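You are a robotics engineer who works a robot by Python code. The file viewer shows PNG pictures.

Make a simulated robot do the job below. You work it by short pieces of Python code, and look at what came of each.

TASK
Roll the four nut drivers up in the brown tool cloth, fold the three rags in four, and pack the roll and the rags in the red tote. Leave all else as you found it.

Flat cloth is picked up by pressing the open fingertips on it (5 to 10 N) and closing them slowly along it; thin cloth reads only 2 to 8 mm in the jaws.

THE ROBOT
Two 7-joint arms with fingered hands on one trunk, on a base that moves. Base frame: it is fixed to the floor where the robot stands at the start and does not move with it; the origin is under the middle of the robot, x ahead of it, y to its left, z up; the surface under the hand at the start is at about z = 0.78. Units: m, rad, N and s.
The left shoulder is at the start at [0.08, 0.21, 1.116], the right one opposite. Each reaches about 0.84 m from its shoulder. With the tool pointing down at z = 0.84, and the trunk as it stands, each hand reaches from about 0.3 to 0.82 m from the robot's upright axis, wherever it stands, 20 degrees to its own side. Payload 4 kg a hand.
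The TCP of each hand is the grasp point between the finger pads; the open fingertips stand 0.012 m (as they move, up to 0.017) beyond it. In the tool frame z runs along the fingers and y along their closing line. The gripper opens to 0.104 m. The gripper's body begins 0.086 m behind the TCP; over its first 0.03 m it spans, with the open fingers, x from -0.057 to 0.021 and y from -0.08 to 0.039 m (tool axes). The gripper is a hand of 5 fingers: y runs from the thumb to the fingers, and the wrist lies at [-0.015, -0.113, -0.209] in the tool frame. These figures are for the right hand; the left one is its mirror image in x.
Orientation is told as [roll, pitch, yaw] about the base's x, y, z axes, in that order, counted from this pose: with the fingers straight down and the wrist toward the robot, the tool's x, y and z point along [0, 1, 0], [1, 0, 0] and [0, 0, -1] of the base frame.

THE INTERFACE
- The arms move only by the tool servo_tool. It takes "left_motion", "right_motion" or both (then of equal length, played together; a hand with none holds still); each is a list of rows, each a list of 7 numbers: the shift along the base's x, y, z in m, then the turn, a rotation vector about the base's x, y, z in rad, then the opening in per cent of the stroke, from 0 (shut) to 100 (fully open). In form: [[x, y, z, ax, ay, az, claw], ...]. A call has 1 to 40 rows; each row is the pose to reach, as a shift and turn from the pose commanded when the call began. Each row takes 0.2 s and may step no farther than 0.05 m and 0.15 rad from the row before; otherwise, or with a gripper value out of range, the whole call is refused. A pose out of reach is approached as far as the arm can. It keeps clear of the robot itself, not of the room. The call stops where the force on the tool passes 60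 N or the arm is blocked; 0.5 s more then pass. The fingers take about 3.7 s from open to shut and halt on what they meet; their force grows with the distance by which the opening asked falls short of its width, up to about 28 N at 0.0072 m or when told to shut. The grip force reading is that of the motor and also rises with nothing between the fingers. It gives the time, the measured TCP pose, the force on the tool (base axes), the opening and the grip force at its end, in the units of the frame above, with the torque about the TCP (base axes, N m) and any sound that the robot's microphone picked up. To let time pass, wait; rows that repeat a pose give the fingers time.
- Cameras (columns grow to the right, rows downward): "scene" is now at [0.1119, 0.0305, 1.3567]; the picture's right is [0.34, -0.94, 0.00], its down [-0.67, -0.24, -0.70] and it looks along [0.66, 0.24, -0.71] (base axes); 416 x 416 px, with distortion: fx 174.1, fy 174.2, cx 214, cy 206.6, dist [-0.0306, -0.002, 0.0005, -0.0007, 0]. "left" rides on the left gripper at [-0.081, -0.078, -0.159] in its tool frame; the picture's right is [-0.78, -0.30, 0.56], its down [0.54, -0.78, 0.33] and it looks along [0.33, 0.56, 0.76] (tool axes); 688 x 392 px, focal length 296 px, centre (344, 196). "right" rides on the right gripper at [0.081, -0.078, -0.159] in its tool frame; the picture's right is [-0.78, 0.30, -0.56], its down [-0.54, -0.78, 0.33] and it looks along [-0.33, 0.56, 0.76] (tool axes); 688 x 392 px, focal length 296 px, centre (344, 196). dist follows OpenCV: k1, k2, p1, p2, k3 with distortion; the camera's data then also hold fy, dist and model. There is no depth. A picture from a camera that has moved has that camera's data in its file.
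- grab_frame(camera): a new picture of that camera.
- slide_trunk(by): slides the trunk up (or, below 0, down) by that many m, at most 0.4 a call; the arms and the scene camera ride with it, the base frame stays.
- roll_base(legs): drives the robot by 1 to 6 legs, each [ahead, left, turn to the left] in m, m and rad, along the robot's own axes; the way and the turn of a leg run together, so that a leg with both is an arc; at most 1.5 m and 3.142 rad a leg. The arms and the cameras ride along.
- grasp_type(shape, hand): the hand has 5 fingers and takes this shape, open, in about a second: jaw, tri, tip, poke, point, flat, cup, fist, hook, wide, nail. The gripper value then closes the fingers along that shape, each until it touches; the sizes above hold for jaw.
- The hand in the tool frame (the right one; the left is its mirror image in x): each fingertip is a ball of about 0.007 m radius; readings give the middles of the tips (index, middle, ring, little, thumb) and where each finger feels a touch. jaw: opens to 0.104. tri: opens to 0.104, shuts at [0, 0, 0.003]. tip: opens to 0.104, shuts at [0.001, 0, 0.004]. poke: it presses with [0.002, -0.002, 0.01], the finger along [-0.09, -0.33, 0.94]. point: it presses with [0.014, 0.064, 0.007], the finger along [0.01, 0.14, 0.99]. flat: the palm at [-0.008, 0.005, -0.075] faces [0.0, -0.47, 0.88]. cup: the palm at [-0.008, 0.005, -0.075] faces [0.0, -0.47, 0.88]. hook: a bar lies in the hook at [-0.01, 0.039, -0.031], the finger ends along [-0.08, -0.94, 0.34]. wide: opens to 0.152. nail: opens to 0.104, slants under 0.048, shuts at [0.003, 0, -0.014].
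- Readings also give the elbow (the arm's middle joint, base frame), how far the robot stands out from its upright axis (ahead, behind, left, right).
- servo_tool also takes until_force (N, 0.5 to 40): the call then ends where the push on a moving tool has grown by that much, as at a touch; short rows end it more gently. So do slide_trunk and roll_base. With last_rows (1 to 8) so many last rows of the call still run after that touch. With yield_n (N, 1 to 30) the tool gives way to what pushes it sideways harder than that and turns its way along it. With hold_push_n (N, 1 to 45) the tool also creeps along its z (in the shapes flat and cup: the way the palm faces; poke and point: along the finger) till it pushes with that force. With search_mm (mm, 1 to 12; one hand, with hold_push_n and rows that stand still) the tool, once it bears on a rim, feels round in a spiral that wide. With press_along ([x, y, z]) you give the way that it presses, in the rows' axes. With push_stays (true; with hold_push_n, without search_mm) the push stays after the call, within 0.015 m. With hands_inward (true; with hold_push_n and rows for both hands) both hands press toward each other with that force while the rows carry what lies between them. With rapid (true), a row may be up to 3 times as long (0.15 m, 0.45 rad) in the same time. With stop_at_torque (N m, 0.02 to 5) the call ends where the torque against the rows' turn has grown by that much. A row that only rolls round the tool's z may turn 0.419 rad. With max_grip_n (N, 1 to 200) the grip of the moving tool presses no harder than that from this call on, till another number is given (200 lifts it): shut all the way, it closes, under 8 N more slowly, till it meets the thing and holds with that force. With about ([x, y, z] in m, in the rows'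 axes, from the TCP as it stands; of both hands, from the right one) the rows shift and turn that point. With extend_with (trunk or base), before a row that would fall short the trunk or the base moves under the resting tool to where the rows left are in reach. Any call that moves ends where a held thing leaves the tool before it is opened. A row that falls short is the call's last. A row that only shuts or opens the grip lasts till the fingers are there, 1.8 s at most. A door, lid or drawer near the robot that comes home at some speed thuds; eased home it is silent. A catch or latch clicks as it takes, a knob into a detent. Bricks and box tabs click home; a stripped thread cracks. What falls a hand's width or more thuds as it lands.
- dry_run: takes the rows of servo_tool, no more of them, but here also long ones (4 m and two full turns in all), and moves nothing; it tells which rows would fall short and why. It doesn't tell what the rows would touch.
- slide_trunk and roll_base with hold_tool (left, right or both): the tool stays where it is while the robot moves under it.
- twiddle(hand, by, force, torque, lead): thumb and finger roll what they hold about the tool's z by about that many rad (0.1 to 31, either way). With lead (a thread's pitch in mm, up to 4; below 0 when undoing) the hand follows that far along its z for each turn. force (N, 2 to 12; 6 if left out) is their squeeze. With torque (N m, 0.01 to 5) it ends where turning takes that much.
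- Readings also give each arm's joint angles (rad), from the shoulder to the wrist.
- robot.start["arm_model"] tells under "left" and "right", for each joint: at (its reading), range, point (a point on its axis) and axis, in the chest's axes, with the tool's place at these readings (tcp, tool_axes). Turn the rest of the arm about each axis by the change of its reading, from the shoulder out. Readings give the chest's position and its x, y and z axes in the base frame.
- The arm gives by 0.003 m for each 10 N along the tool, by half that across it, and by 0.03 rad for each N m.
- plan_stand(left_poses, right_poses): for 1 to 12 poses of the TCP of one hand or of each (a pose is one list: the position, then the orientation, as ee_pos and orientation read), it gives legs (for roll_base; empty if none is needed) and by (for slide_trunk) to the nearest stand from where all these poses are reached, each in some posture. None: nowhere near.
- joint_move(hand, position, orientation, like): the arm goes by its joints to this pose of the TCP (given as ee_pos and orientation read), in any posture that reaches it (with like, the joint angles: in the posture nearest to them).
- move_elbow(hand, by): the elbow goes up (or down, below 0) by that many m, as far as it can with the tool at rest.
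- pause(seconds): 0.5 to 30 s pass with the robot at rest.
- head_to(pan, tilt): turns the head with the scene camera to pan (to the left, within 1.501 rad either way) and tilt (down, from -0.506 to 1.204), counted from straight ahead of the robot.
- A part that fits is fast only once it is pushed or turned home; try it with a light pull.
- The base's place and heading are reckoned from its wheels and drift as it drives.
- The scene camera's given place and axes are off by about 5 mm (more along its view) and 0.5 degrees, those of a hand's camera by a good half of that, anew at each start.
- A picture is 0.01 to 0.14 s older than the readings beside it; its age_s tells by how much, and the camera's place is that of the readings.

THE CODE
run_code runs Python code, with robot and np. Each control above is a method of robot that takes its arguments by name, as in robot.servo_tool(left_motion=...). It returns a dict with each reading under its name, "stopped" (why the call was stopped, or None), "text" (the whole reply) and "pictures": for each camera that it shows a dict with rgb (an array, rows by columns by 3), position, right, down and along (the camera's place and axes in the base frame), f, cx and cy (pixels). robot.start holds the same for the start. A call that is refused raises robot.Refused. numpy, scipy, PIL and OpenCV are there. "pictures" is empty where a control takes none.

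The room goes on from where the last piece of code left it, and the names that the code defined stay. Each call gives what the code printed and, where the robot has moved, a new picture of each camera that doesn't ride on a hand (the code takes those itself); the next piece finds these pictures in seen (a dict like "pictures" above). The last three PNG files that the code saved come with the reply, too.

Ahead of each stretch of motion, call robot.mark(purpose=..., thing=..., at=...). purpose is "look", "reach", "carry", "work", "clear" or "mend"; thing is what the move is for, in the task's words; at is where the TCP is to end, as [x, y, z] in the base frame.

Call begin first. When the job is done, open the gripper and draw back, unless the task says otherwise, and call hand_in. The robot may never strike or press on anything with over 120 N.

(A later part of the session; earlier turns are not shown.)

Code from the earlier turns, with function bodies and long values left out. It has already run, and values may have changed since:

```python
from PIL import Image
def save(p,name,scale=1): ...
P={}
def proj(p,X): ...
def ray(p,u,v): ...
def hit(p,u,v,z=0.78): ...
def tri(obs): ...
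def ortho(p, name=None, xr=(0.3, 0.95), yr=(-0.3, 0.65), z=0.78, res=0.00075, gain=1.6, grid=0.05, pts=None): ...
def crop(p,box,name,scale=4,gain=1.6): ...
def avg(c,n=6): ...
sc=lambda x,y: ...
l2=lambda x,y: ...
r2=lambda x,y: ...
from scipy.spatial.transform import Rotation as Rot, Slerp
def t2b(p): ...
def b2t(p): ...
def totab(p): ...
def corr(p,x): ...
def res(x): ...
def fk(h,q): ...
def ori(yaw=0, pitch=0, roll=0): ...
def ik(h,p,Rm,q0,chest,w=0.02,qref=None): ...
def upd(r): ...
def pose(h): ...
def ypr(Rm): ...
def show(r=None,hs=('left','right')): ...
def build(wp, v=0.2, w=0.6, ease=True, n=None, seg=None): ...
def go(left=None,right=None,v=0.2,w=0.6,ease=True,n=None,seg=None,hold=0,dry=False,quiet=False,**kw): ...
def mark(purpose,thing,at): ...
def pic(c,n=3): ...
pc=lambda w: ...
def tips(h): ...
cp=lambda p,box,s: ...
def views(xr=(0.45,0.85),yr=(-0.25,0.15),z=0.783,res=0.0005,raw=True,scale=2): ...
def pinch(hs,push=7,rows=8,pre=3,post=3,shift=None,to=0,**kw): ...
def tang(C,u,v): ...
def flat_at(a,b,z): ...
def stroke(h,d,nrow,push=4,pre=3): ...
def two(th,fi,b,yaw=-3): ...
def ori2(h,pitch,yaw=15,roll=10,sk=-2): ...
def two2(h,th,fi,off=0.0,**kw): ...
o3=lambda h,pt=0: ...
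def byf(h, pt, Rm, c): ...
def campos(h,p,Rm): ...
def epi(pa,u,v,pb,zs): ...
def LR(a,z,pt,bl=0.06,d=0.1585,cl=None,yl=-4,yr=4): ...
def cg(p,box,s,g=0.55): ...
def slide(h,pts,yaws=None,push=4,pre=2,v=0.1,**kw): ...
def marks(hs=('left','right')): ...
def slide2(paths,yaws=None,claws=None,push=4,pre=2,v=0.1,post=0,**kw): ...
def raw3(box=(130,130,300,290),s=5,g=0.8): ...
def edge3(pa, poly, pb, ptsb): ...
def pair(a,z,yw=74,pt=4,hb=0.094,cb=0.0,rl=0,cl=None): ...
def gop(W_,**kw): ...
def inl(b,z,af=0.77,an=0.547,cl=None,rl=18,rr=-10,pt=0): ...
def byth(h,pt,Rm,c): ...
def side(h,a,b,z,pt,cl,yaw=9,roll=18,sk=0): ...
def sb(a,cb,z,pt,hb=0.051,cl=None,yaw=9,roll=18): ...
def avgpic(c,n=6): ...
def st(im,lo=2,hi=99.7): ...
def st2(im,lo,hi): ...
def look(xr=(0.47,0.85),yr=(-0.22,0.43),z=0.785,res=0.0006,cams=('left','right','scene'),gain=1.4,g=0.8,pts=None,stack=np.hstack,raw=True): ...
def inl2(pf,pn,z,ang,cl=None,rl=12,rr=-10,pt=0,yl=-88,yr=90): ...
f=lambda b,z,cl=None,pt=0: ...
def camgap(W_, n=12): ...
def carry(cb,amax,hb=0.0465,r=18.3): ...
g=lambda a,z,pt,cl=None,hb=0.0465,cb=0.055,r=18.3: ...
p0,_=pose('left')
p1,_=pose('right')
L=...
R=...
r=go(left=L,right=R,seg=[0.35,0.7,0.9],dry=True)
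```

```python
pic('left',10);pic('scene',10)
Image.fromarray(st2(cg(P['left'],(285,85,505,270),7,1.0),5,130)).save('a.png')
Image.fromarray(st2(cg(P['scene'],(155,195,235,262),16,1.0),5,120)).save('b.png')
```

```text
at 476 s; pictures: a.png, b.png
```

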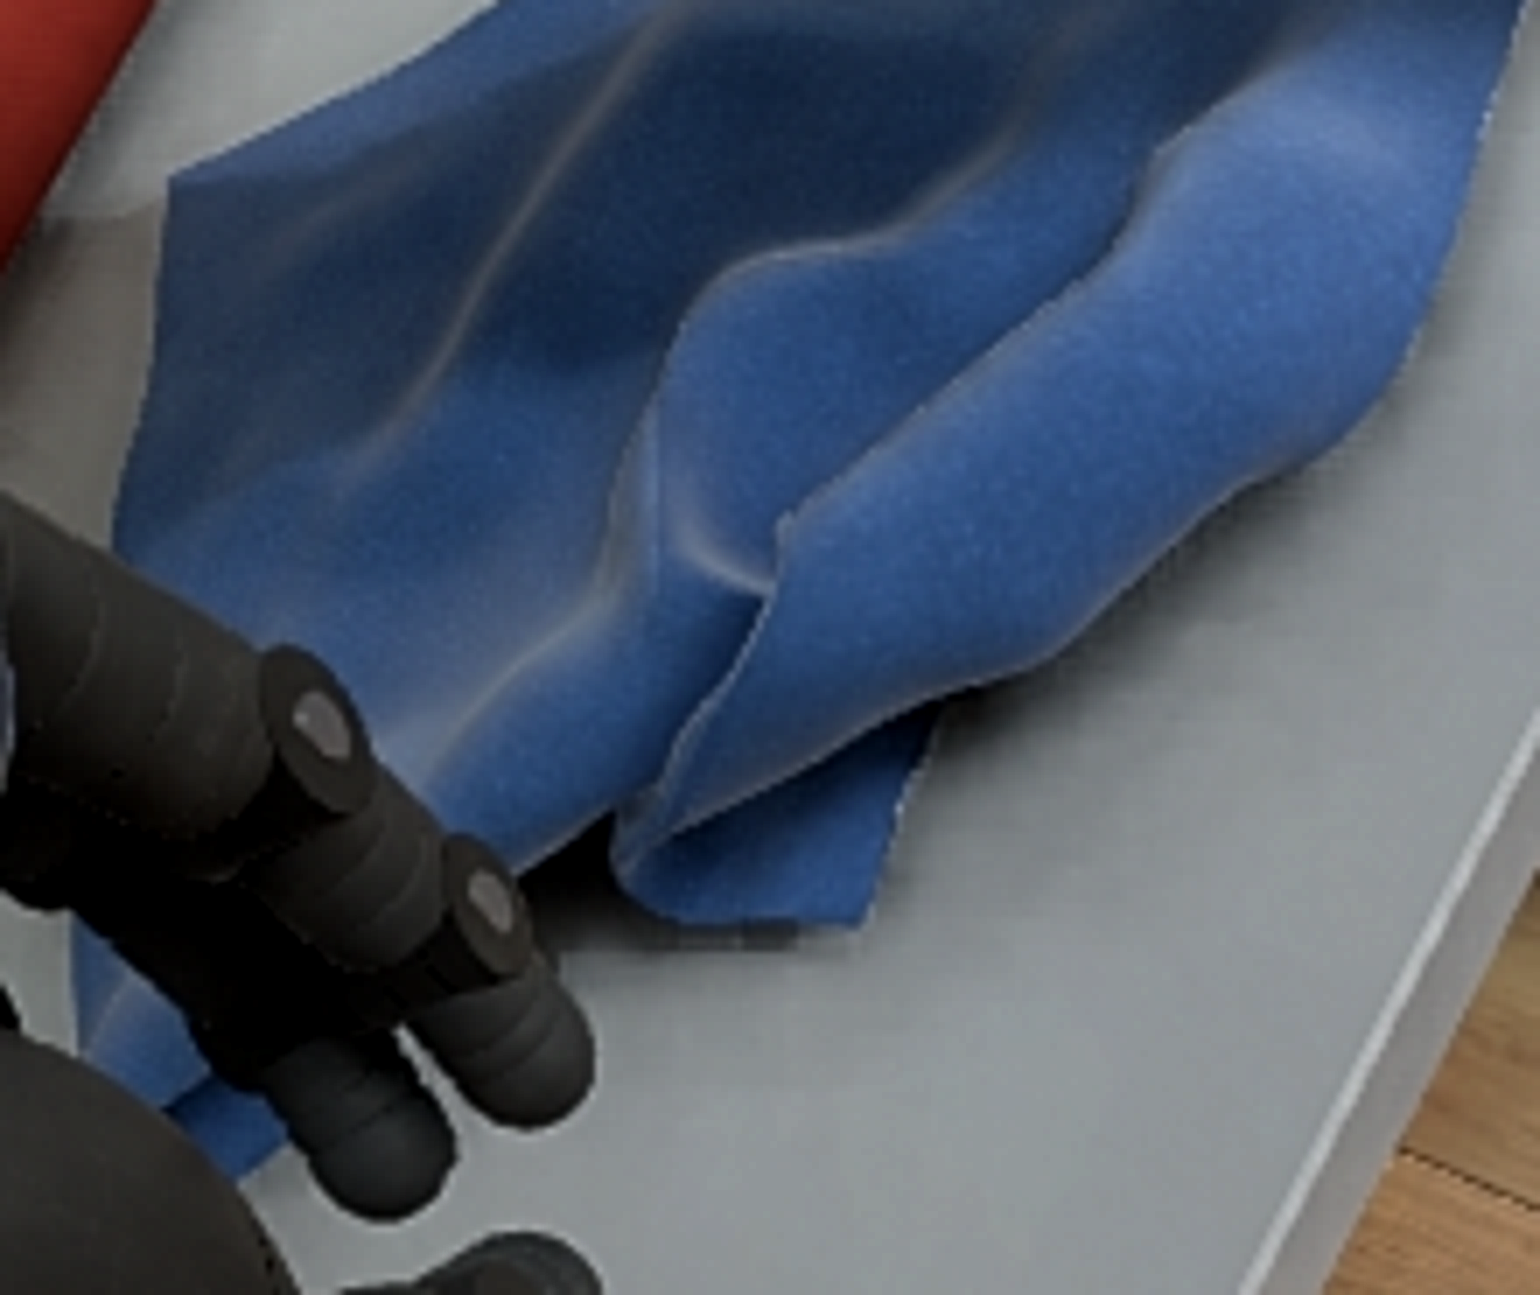

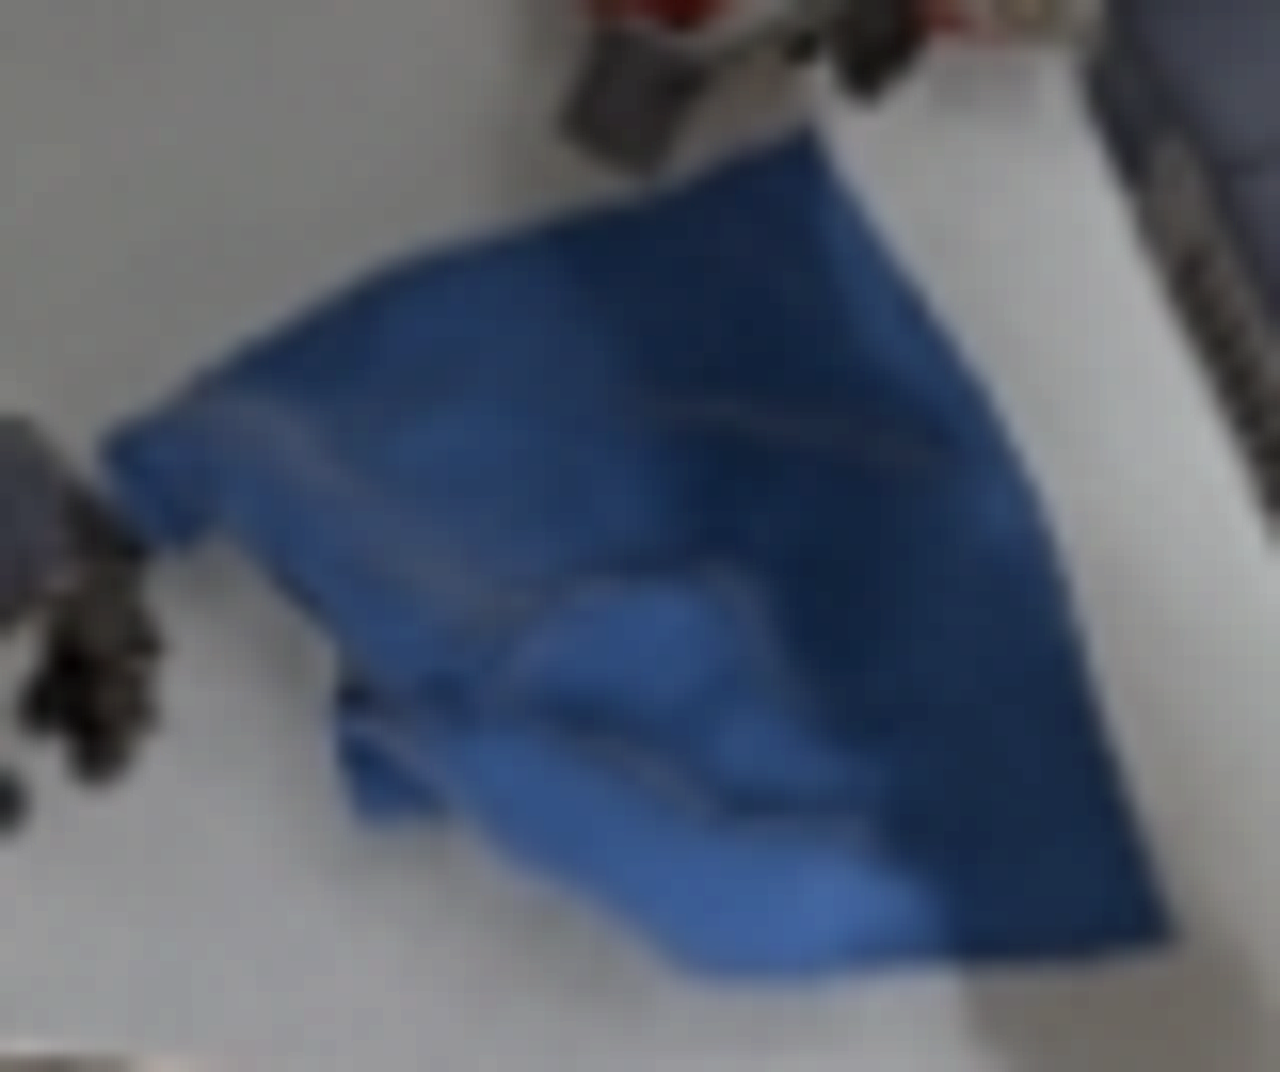

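```python
mark('reach','the blue rag',[0.561,0.162,0.797])
L=[(np.array([0.54,0.18,0.825]),ori(-35,3,0),2),(np.array([0.560,0.162,0.799]),ori(-35,3,0),0)]
R=[(np.array([0.758,0.081,0.82]),ori(36,3,-2),1),(np.array([0.758,0.084,0.7955]),ori(35,3,0),0)]
go(left=L,right=R,v=0.08)
look(xr=(0.45,0.85),yr=(-0.1,0.33),z=0.785,res=0.00066,gain=1.8,g=0.6)
print(tips('left').round(3),tips('right').round(3))
```

```text
t 477.6 stopped: None
left [0.5602 0.1625 0.7988] [-35.3   2.6   0.2] open 0.0 grip 14.8 F [-1.5 -0.1  2. ] elbow [0.183 0.175 0.931] q [ 0.09 -0.25  0.16  2.    0.56 -1.29 -0.89]
right [0.7576 0.0842 0.7951] [35.1  2.8  0. ] open 0.0 grip 3.3 F [0.7 2.  1.1] elbow [ 0.405 -0.147  0.957] q [-0.58  0.6   0.08  1.04  0.03 -0.95 -0.11]
  | left joints allow a turn about the tool's z of: [1.047, -2.094]
  | right joints allow a turn about the tool's z of: [1.571, -1.222]
[[0.558 0.154 0.795]
 [0.566 0.169 0.795]
 [0.567 0.188 0.858]
 [0.571 0.198 0.865]
 [0.557 0.164 0.797]] [[0.756 0.093 0.791]
 [0.765 0.079 0.792]
 [0.765 0.059 0.855]
 [0.77  0.049 0.861]
 [0.754 0.081 0.792]]
at 478 s; pictures: scene, a.png, b.png
```

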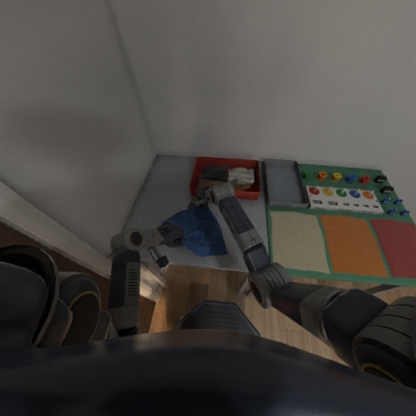

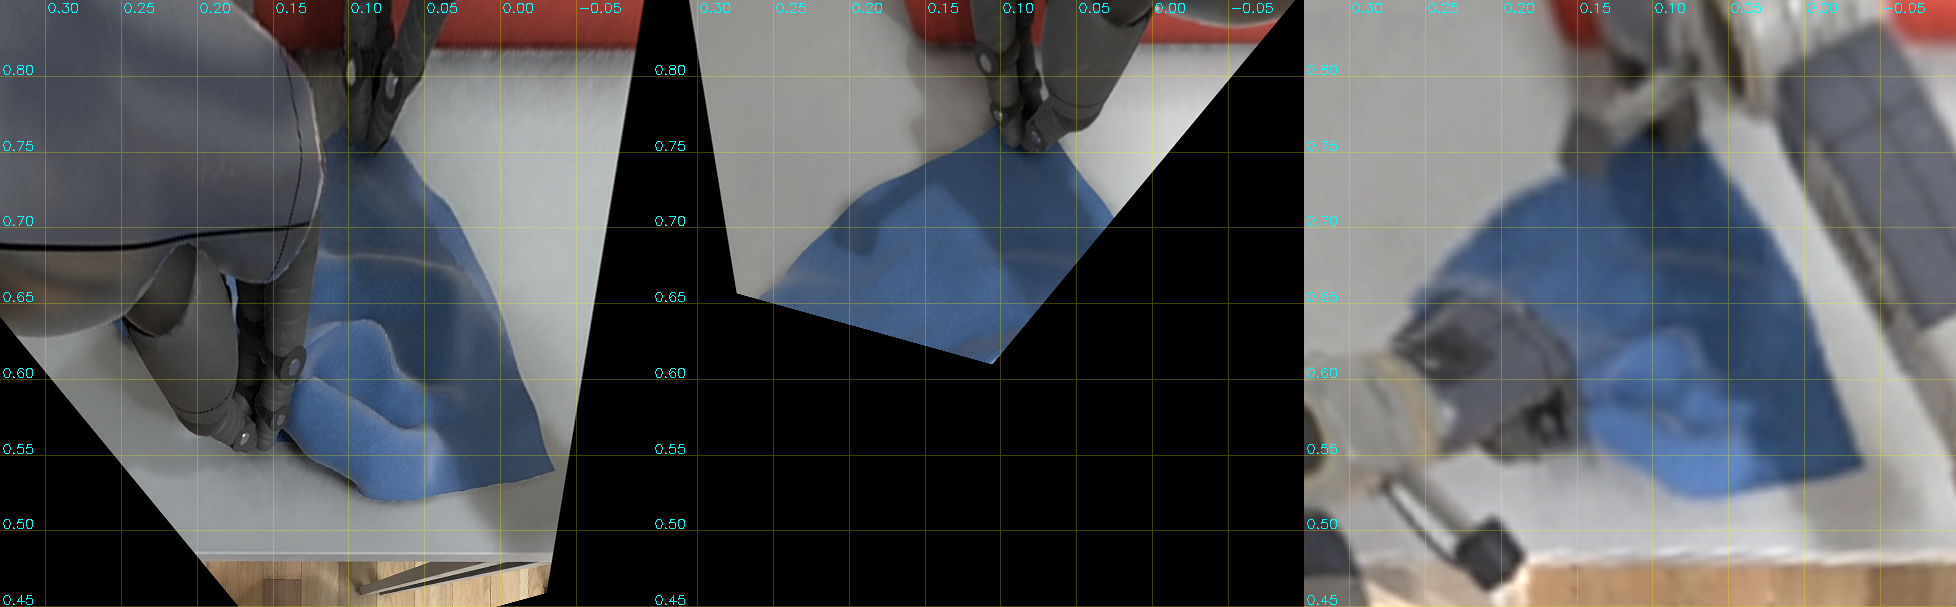

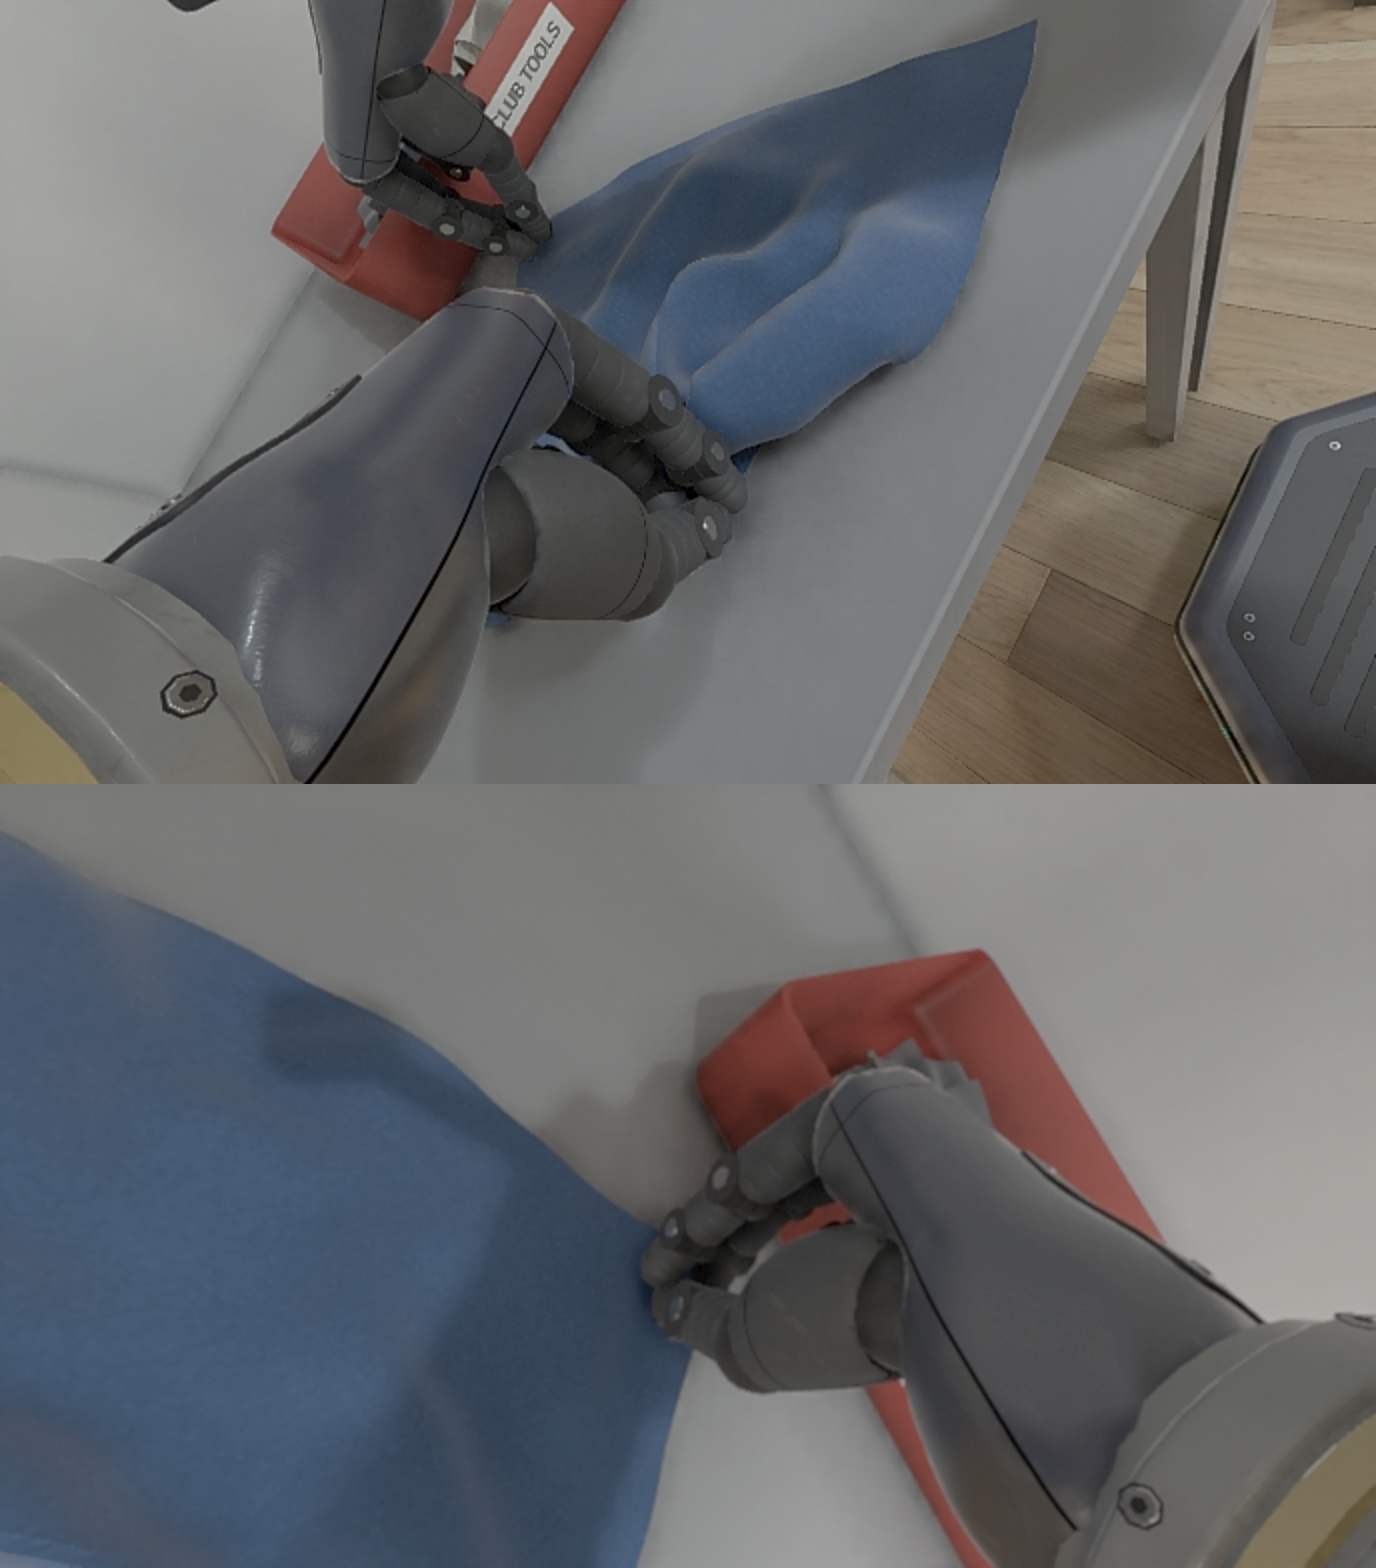

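```python
mark('work','the blue rag',[0.532,0.21,0.794])
pl,Rl=pose('left');pr,Rr=pose('right')
Rz=lambda d: Rot.from_euler('z',d,degrees=True).as_matrix()
W={'left':[(np.array([0.566,0.159,pl[2]]),None,None),(np.array([0.566,0.159,pl[2]]),None,None),(np.array([0.545,0.185,pl[2]]),None,None),(np.array([0.532,0.21,pl[2]]),None,None)],
   'right':[(pr,None,None),(pr,None,None),(np.array([0.765,0.035,pr[2]]),Rz(-8)@Rr,None),(np.array([0.765,-0.02,pr[2]]),Rz(-18)@Rr,None)]}
m=build(W,0.1,0.5,True,None,[0.3,1.2,0.9,0.9])
r=upd(robot.servo_tool(**m,hold_push_n=5));show(r,('left','right'))
look(xr=(0.45,0.85),yr=(-0.1,0.33),z=0.785,res=0.00066,gain=1.8,g=0.6)
```

```text
t 481.9 stopped: None
left [0.5326 0.2083 0.792 ] [-35.1   3.    0. ] open 0.0 grip 15.1 F [-0.7 -2.2  6.2] elbow [0.173 0.163 0.935] q [ 0.17 -0.3   0.31  1.99  0.7  -1.37 -1.09]
right [ 0.7661 -0.019   0.7923] [17.1  3.5  0.3] open 0.0 grip 14.9 F [0.4 4.1 6.8] elbow [ 0.374 -0.176  0.937] q [-0.5   0.44  0.15  1.25 -0.11 -0.99  0.08]
  | left joints allow a turn about the tool's z of: [0.873, -0.873]
  | right joints allow a turn about the tool's z of: [1.745, -1.745]
at 482 s; pictures: scene, a.png, b.png
```

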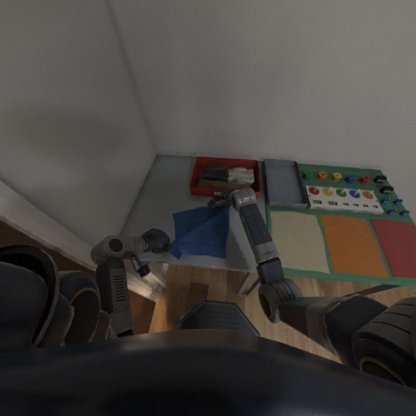

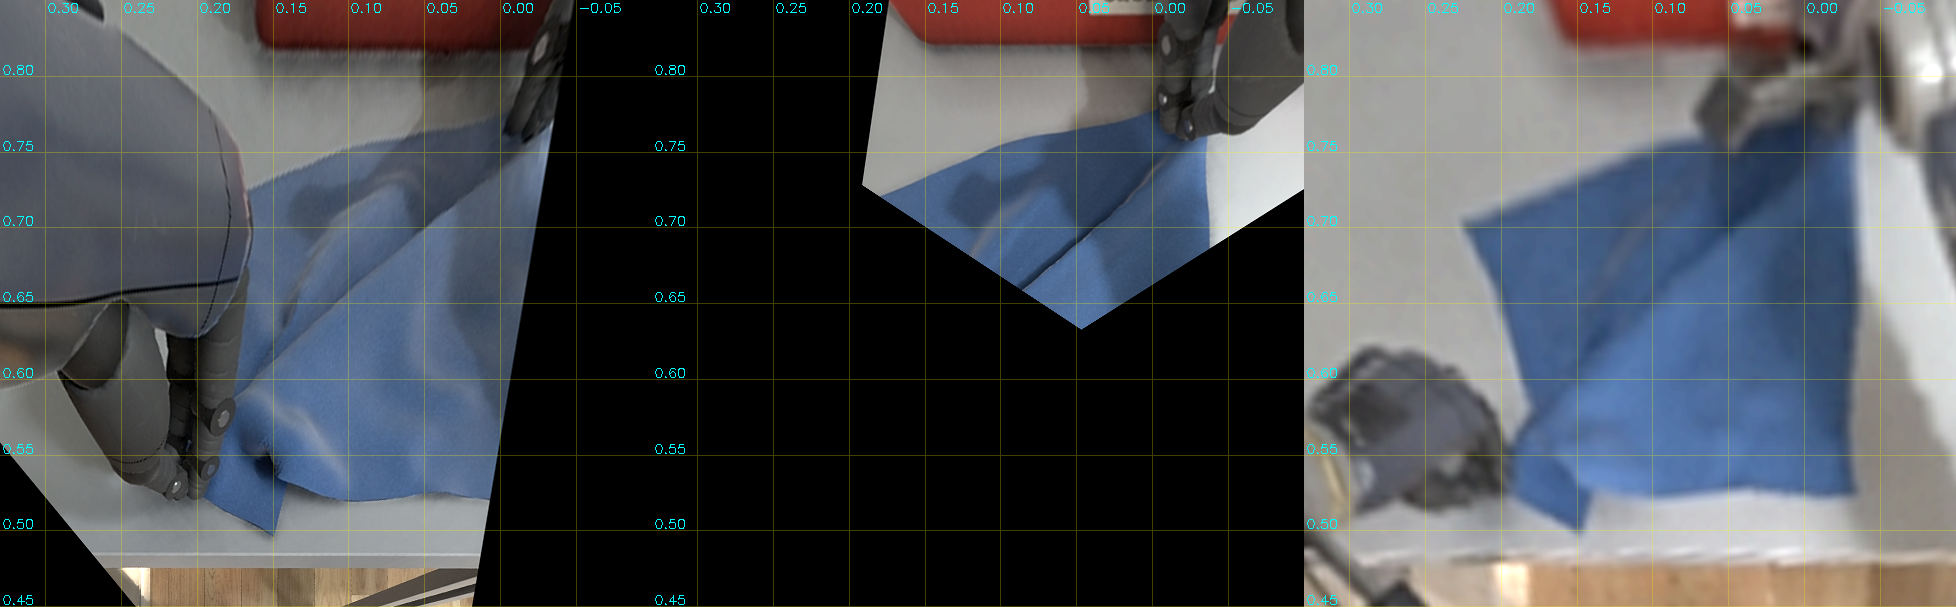

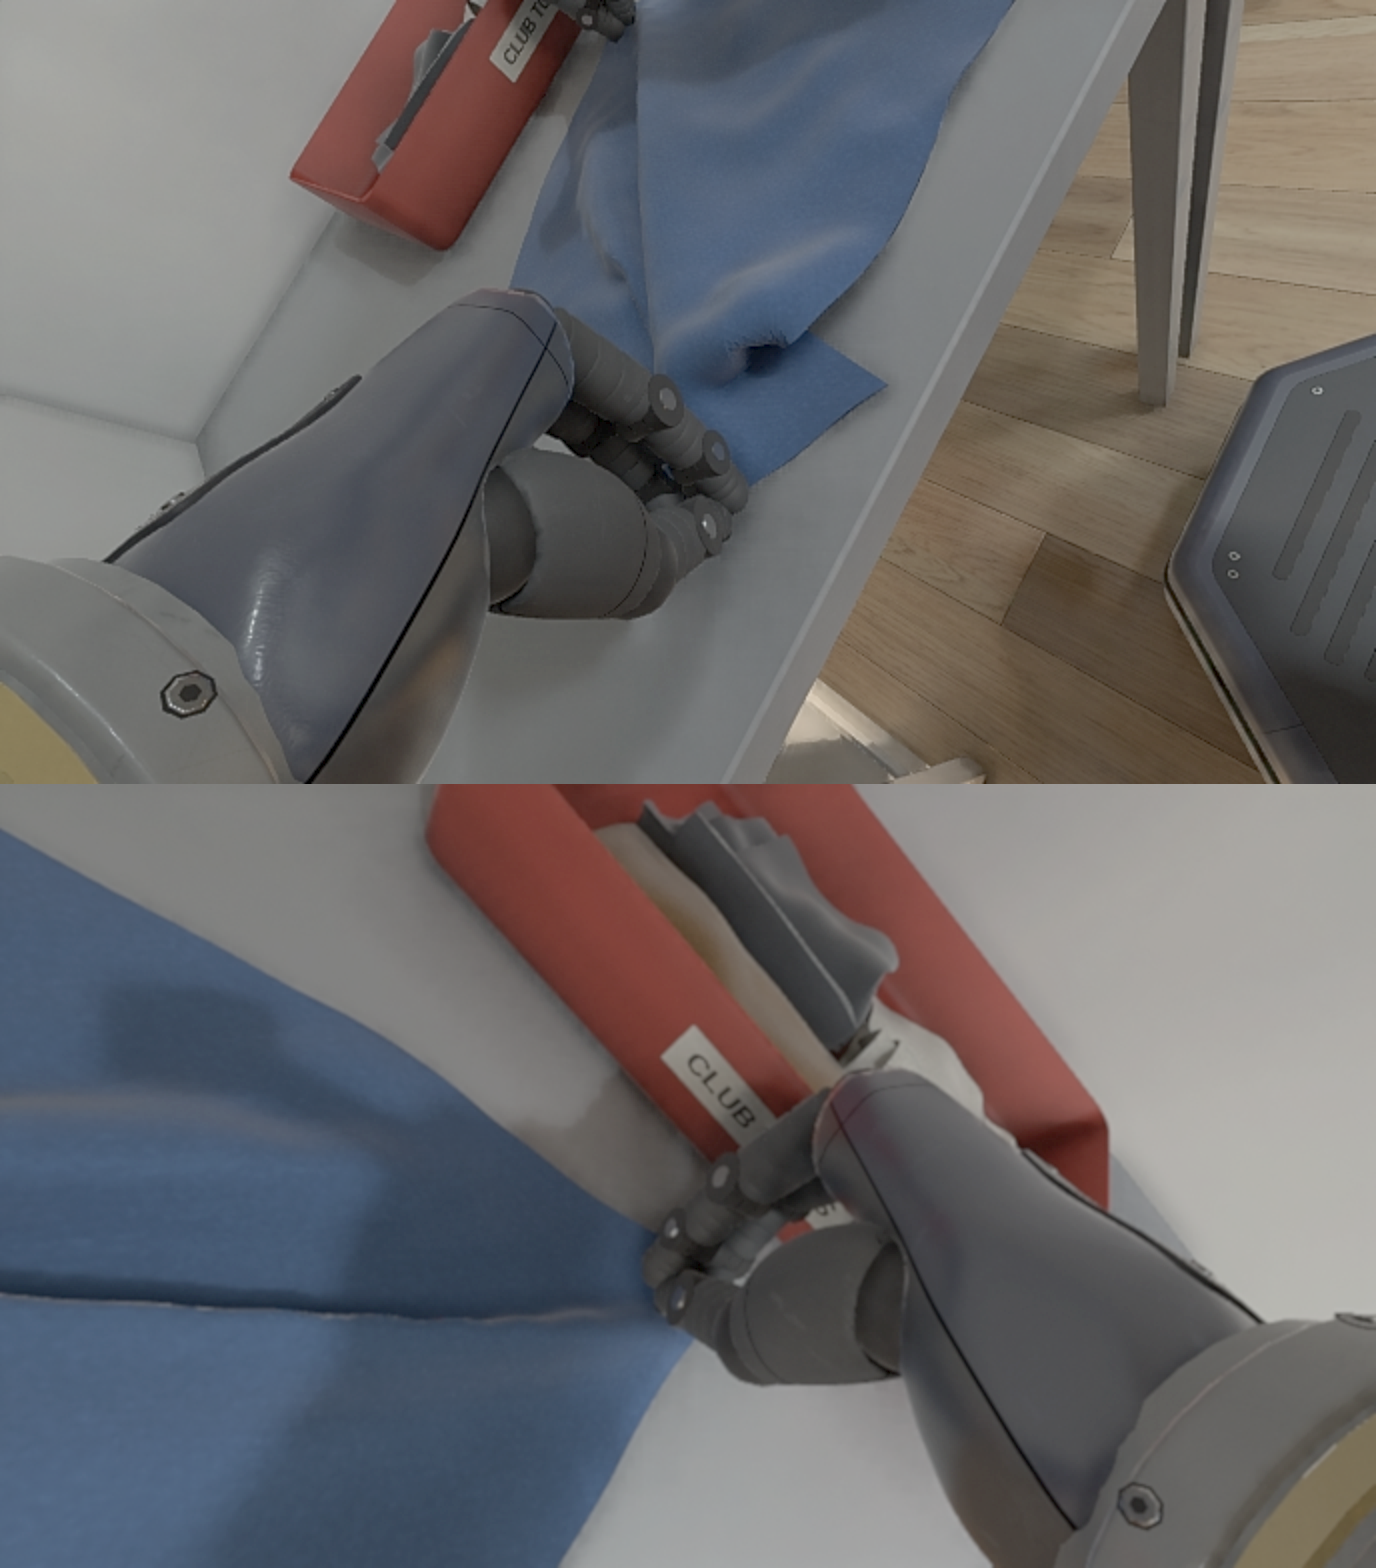

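```python
mark('reach','the blue rag',[0.693,0.203,0.796])
pl,Rl=pose('left');pr,Rr=pose('right')
L=[(pl+[0.003,0,0.028],None,None),(np.array([0.62,0.208,0.845]),ori(-38,3,0),None),(np.array([0.688,0.204,0.822]),ori(-42,3,0),None)]
R=[(pr+[-0.004,0,0.028],None,None),(np.array([0.65,-0.025,0.845]),ori(40,3,0),None),(np.array([0.548,-0.018,0.822]),ori(60,3,0),None)]
go(left=L,right=R,seg=[0.4,0.75,0.75])
look(xr=(0.45,0.85),yr=(-0.1,0.33),z=0.785,res=0.00066,gain=1.8,g=0.6)
```

```text
t 484.6 stopped: None
left [0.6876 0.2045 0.82  ] [-42.    2.8  -0.2] open 0.0 grip 3.3 F [-2.  -1.5  1.1] elbow [0.343 0.189 0.923] q [ 0.11  0.29  0.27  1.57  0.54 -1.52 -1.05]
right [ 0.5472 -0.0185  0.8188] [59.9  2.5 -0.2] open 0.0 grip 2.9 F [0.8 0.9 1. ] elbow [ 0.241 -0.251  0.918] q [-0.49 -0.07  0.06  1.93  0.39 -1.28 -0.61]
  | left joints allow a turn about the tool's z of: [2.618, -4.189]
  | right joints allow a turn about the tool's z of: [1.92, -3.491]
at 485 s; pictures: scene, a.png, b.png
```

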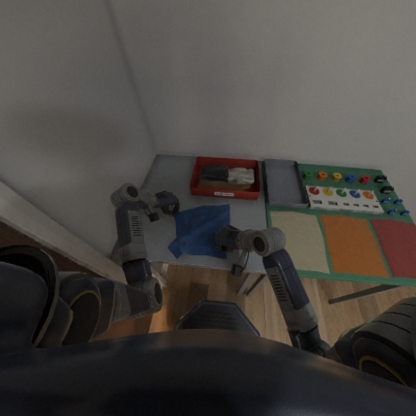

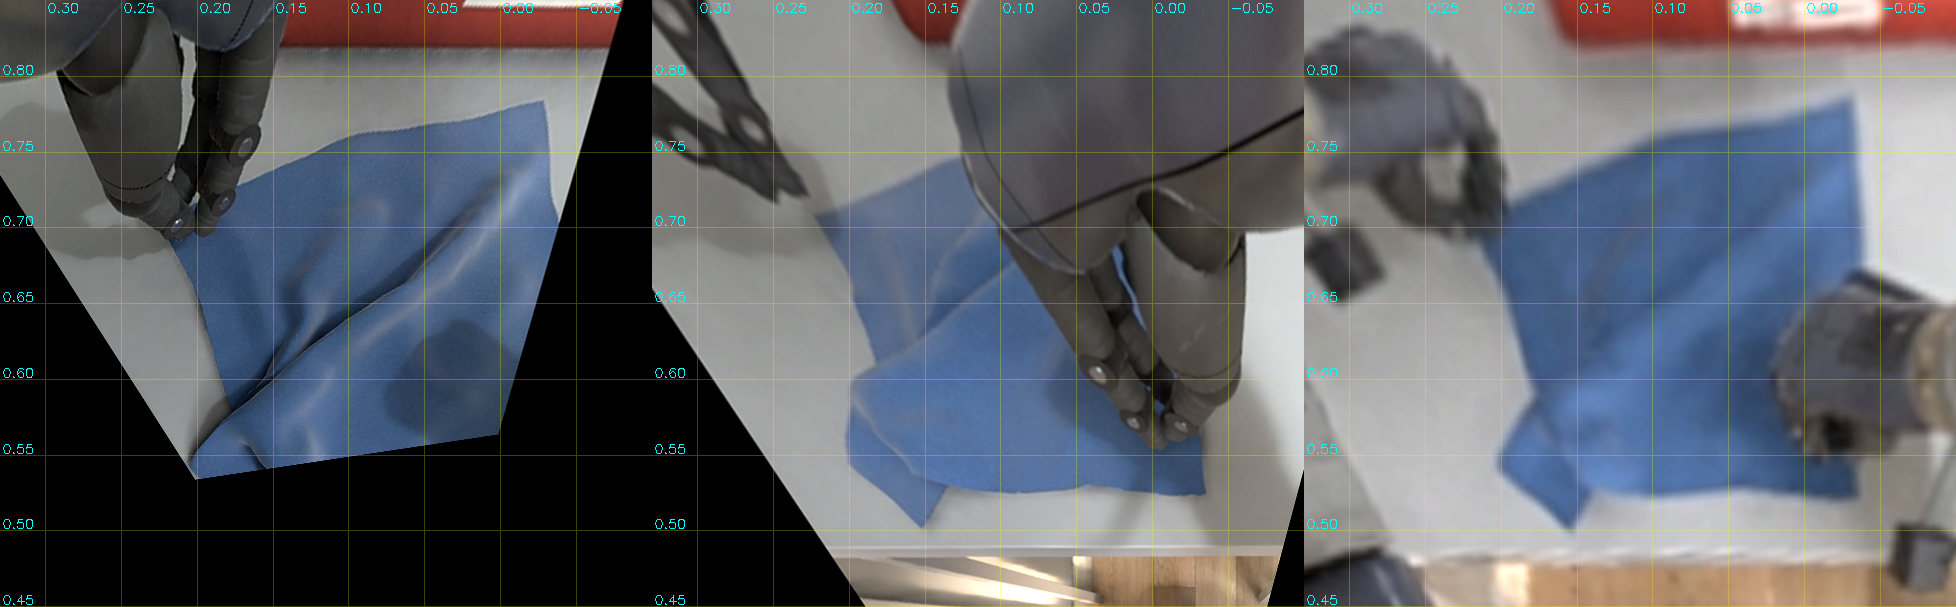

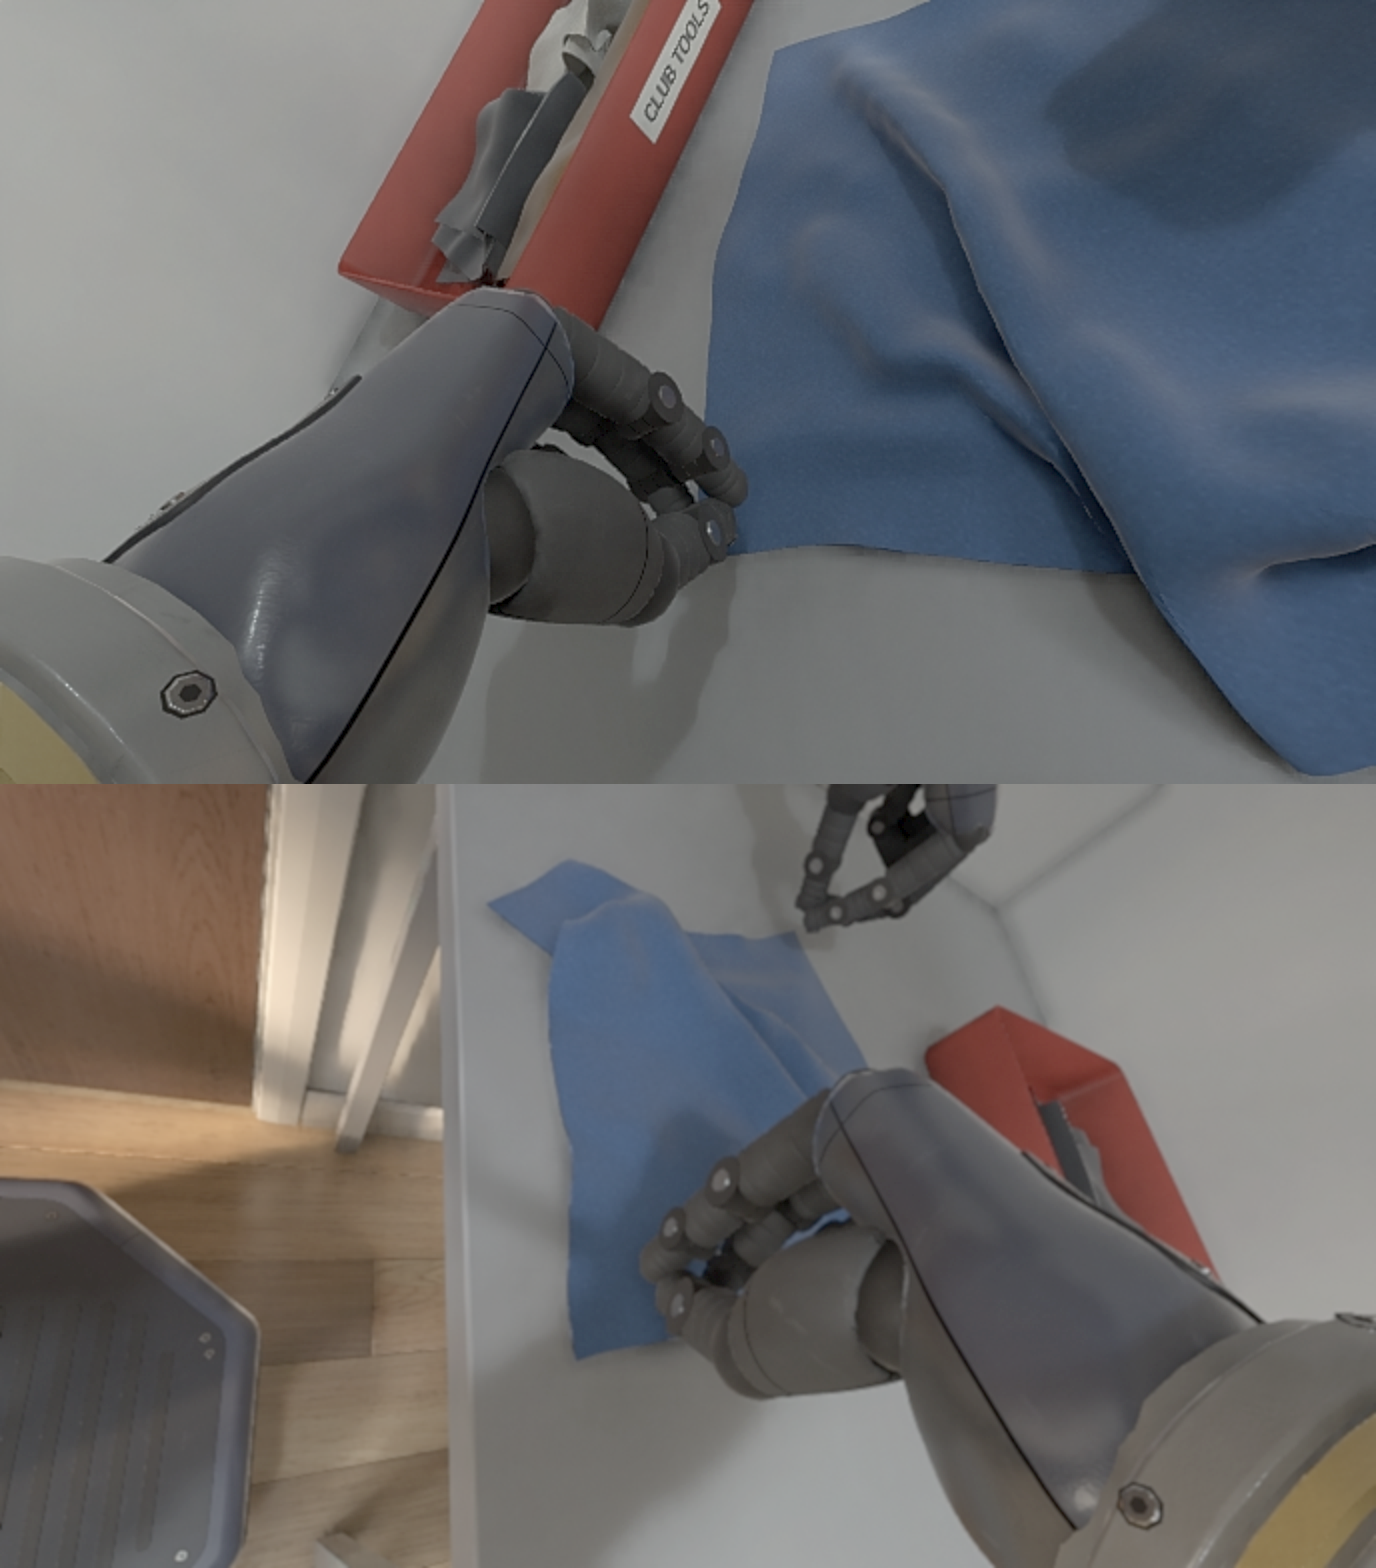

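```python
go(left=[(np.array([0.694,0.201,0.7952]),None,None)],right=[(np.array([0.541,-0.016,0.7952]),None,None)],v=0.06)
mark('work','the blue rag',[0.772,0.214,0.794])
slide2({'left':[(0.735,0.207),(0.773,0.213)],'right':[(0.541,-0.018),(0.540,-0.02)]},yaws={'left':[-8,-18],'right':[0,0]},push=5,pre=5,v=0.07)
look(xr=(0.45,0.85),yr=(-0.1,0.33),z=0.785,res=0.00066,gain=1.8,g=0.6)
```

```text
t 485.9 stopped: None
left [0.6937 0.2008 0.7948] [-42.    2.8  -0.2] open 0.0 grip 3.2 F [-0.3  0.3  0.9] elbow [0.34  0.189 0.922] q [ 0.1   0.28  0.26  1.5   0.55 -1.44 -1.08]
right [ 0.5407 -0.0162  0.7952] [59.8  2.5 -0.1] open 0.0 grip 3.3 F [1.1 1.  2. ] elbow [ 0.23  -0.258  0.92 ] q [-0.5  -0.11  0.04  1.88  0.39 -1.2  -0.62]
  | left joints allow a turn about the tool's z of: [2.443, -4.014]
  | right joints allow a turn about the tool's z of: [2.094, -3.491]
t 488.9 stopped: None
left [0.7731 0.2136 0.7934] [-60.3   2.8   0.1] open 0.0 grip 15.4 F [-1.3 -1.9  4.3] elbow [0.445 0.218 0.969] q [ 0.2   0.67  0.2   0.94  0.56 -1.5  -1.44]
right [ 0.5408 -0.0188  0.7929] [59.8  2.7 -0.2] open 0.0 grip 15.0 F [0.  2.5 5.3] elbow [ 0.227 -0.258  0.921] q [-0.49 -0.12  0.05  1.88  0.4  -1.18 -0.64]
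  | left joints allow a turn about the tool's z of: [0.873, -3.316]
  | right joints allow a turn about the tool's z of: [2.094, -3.491]
at 490 s; pictures: scene, a.png, b.png
```

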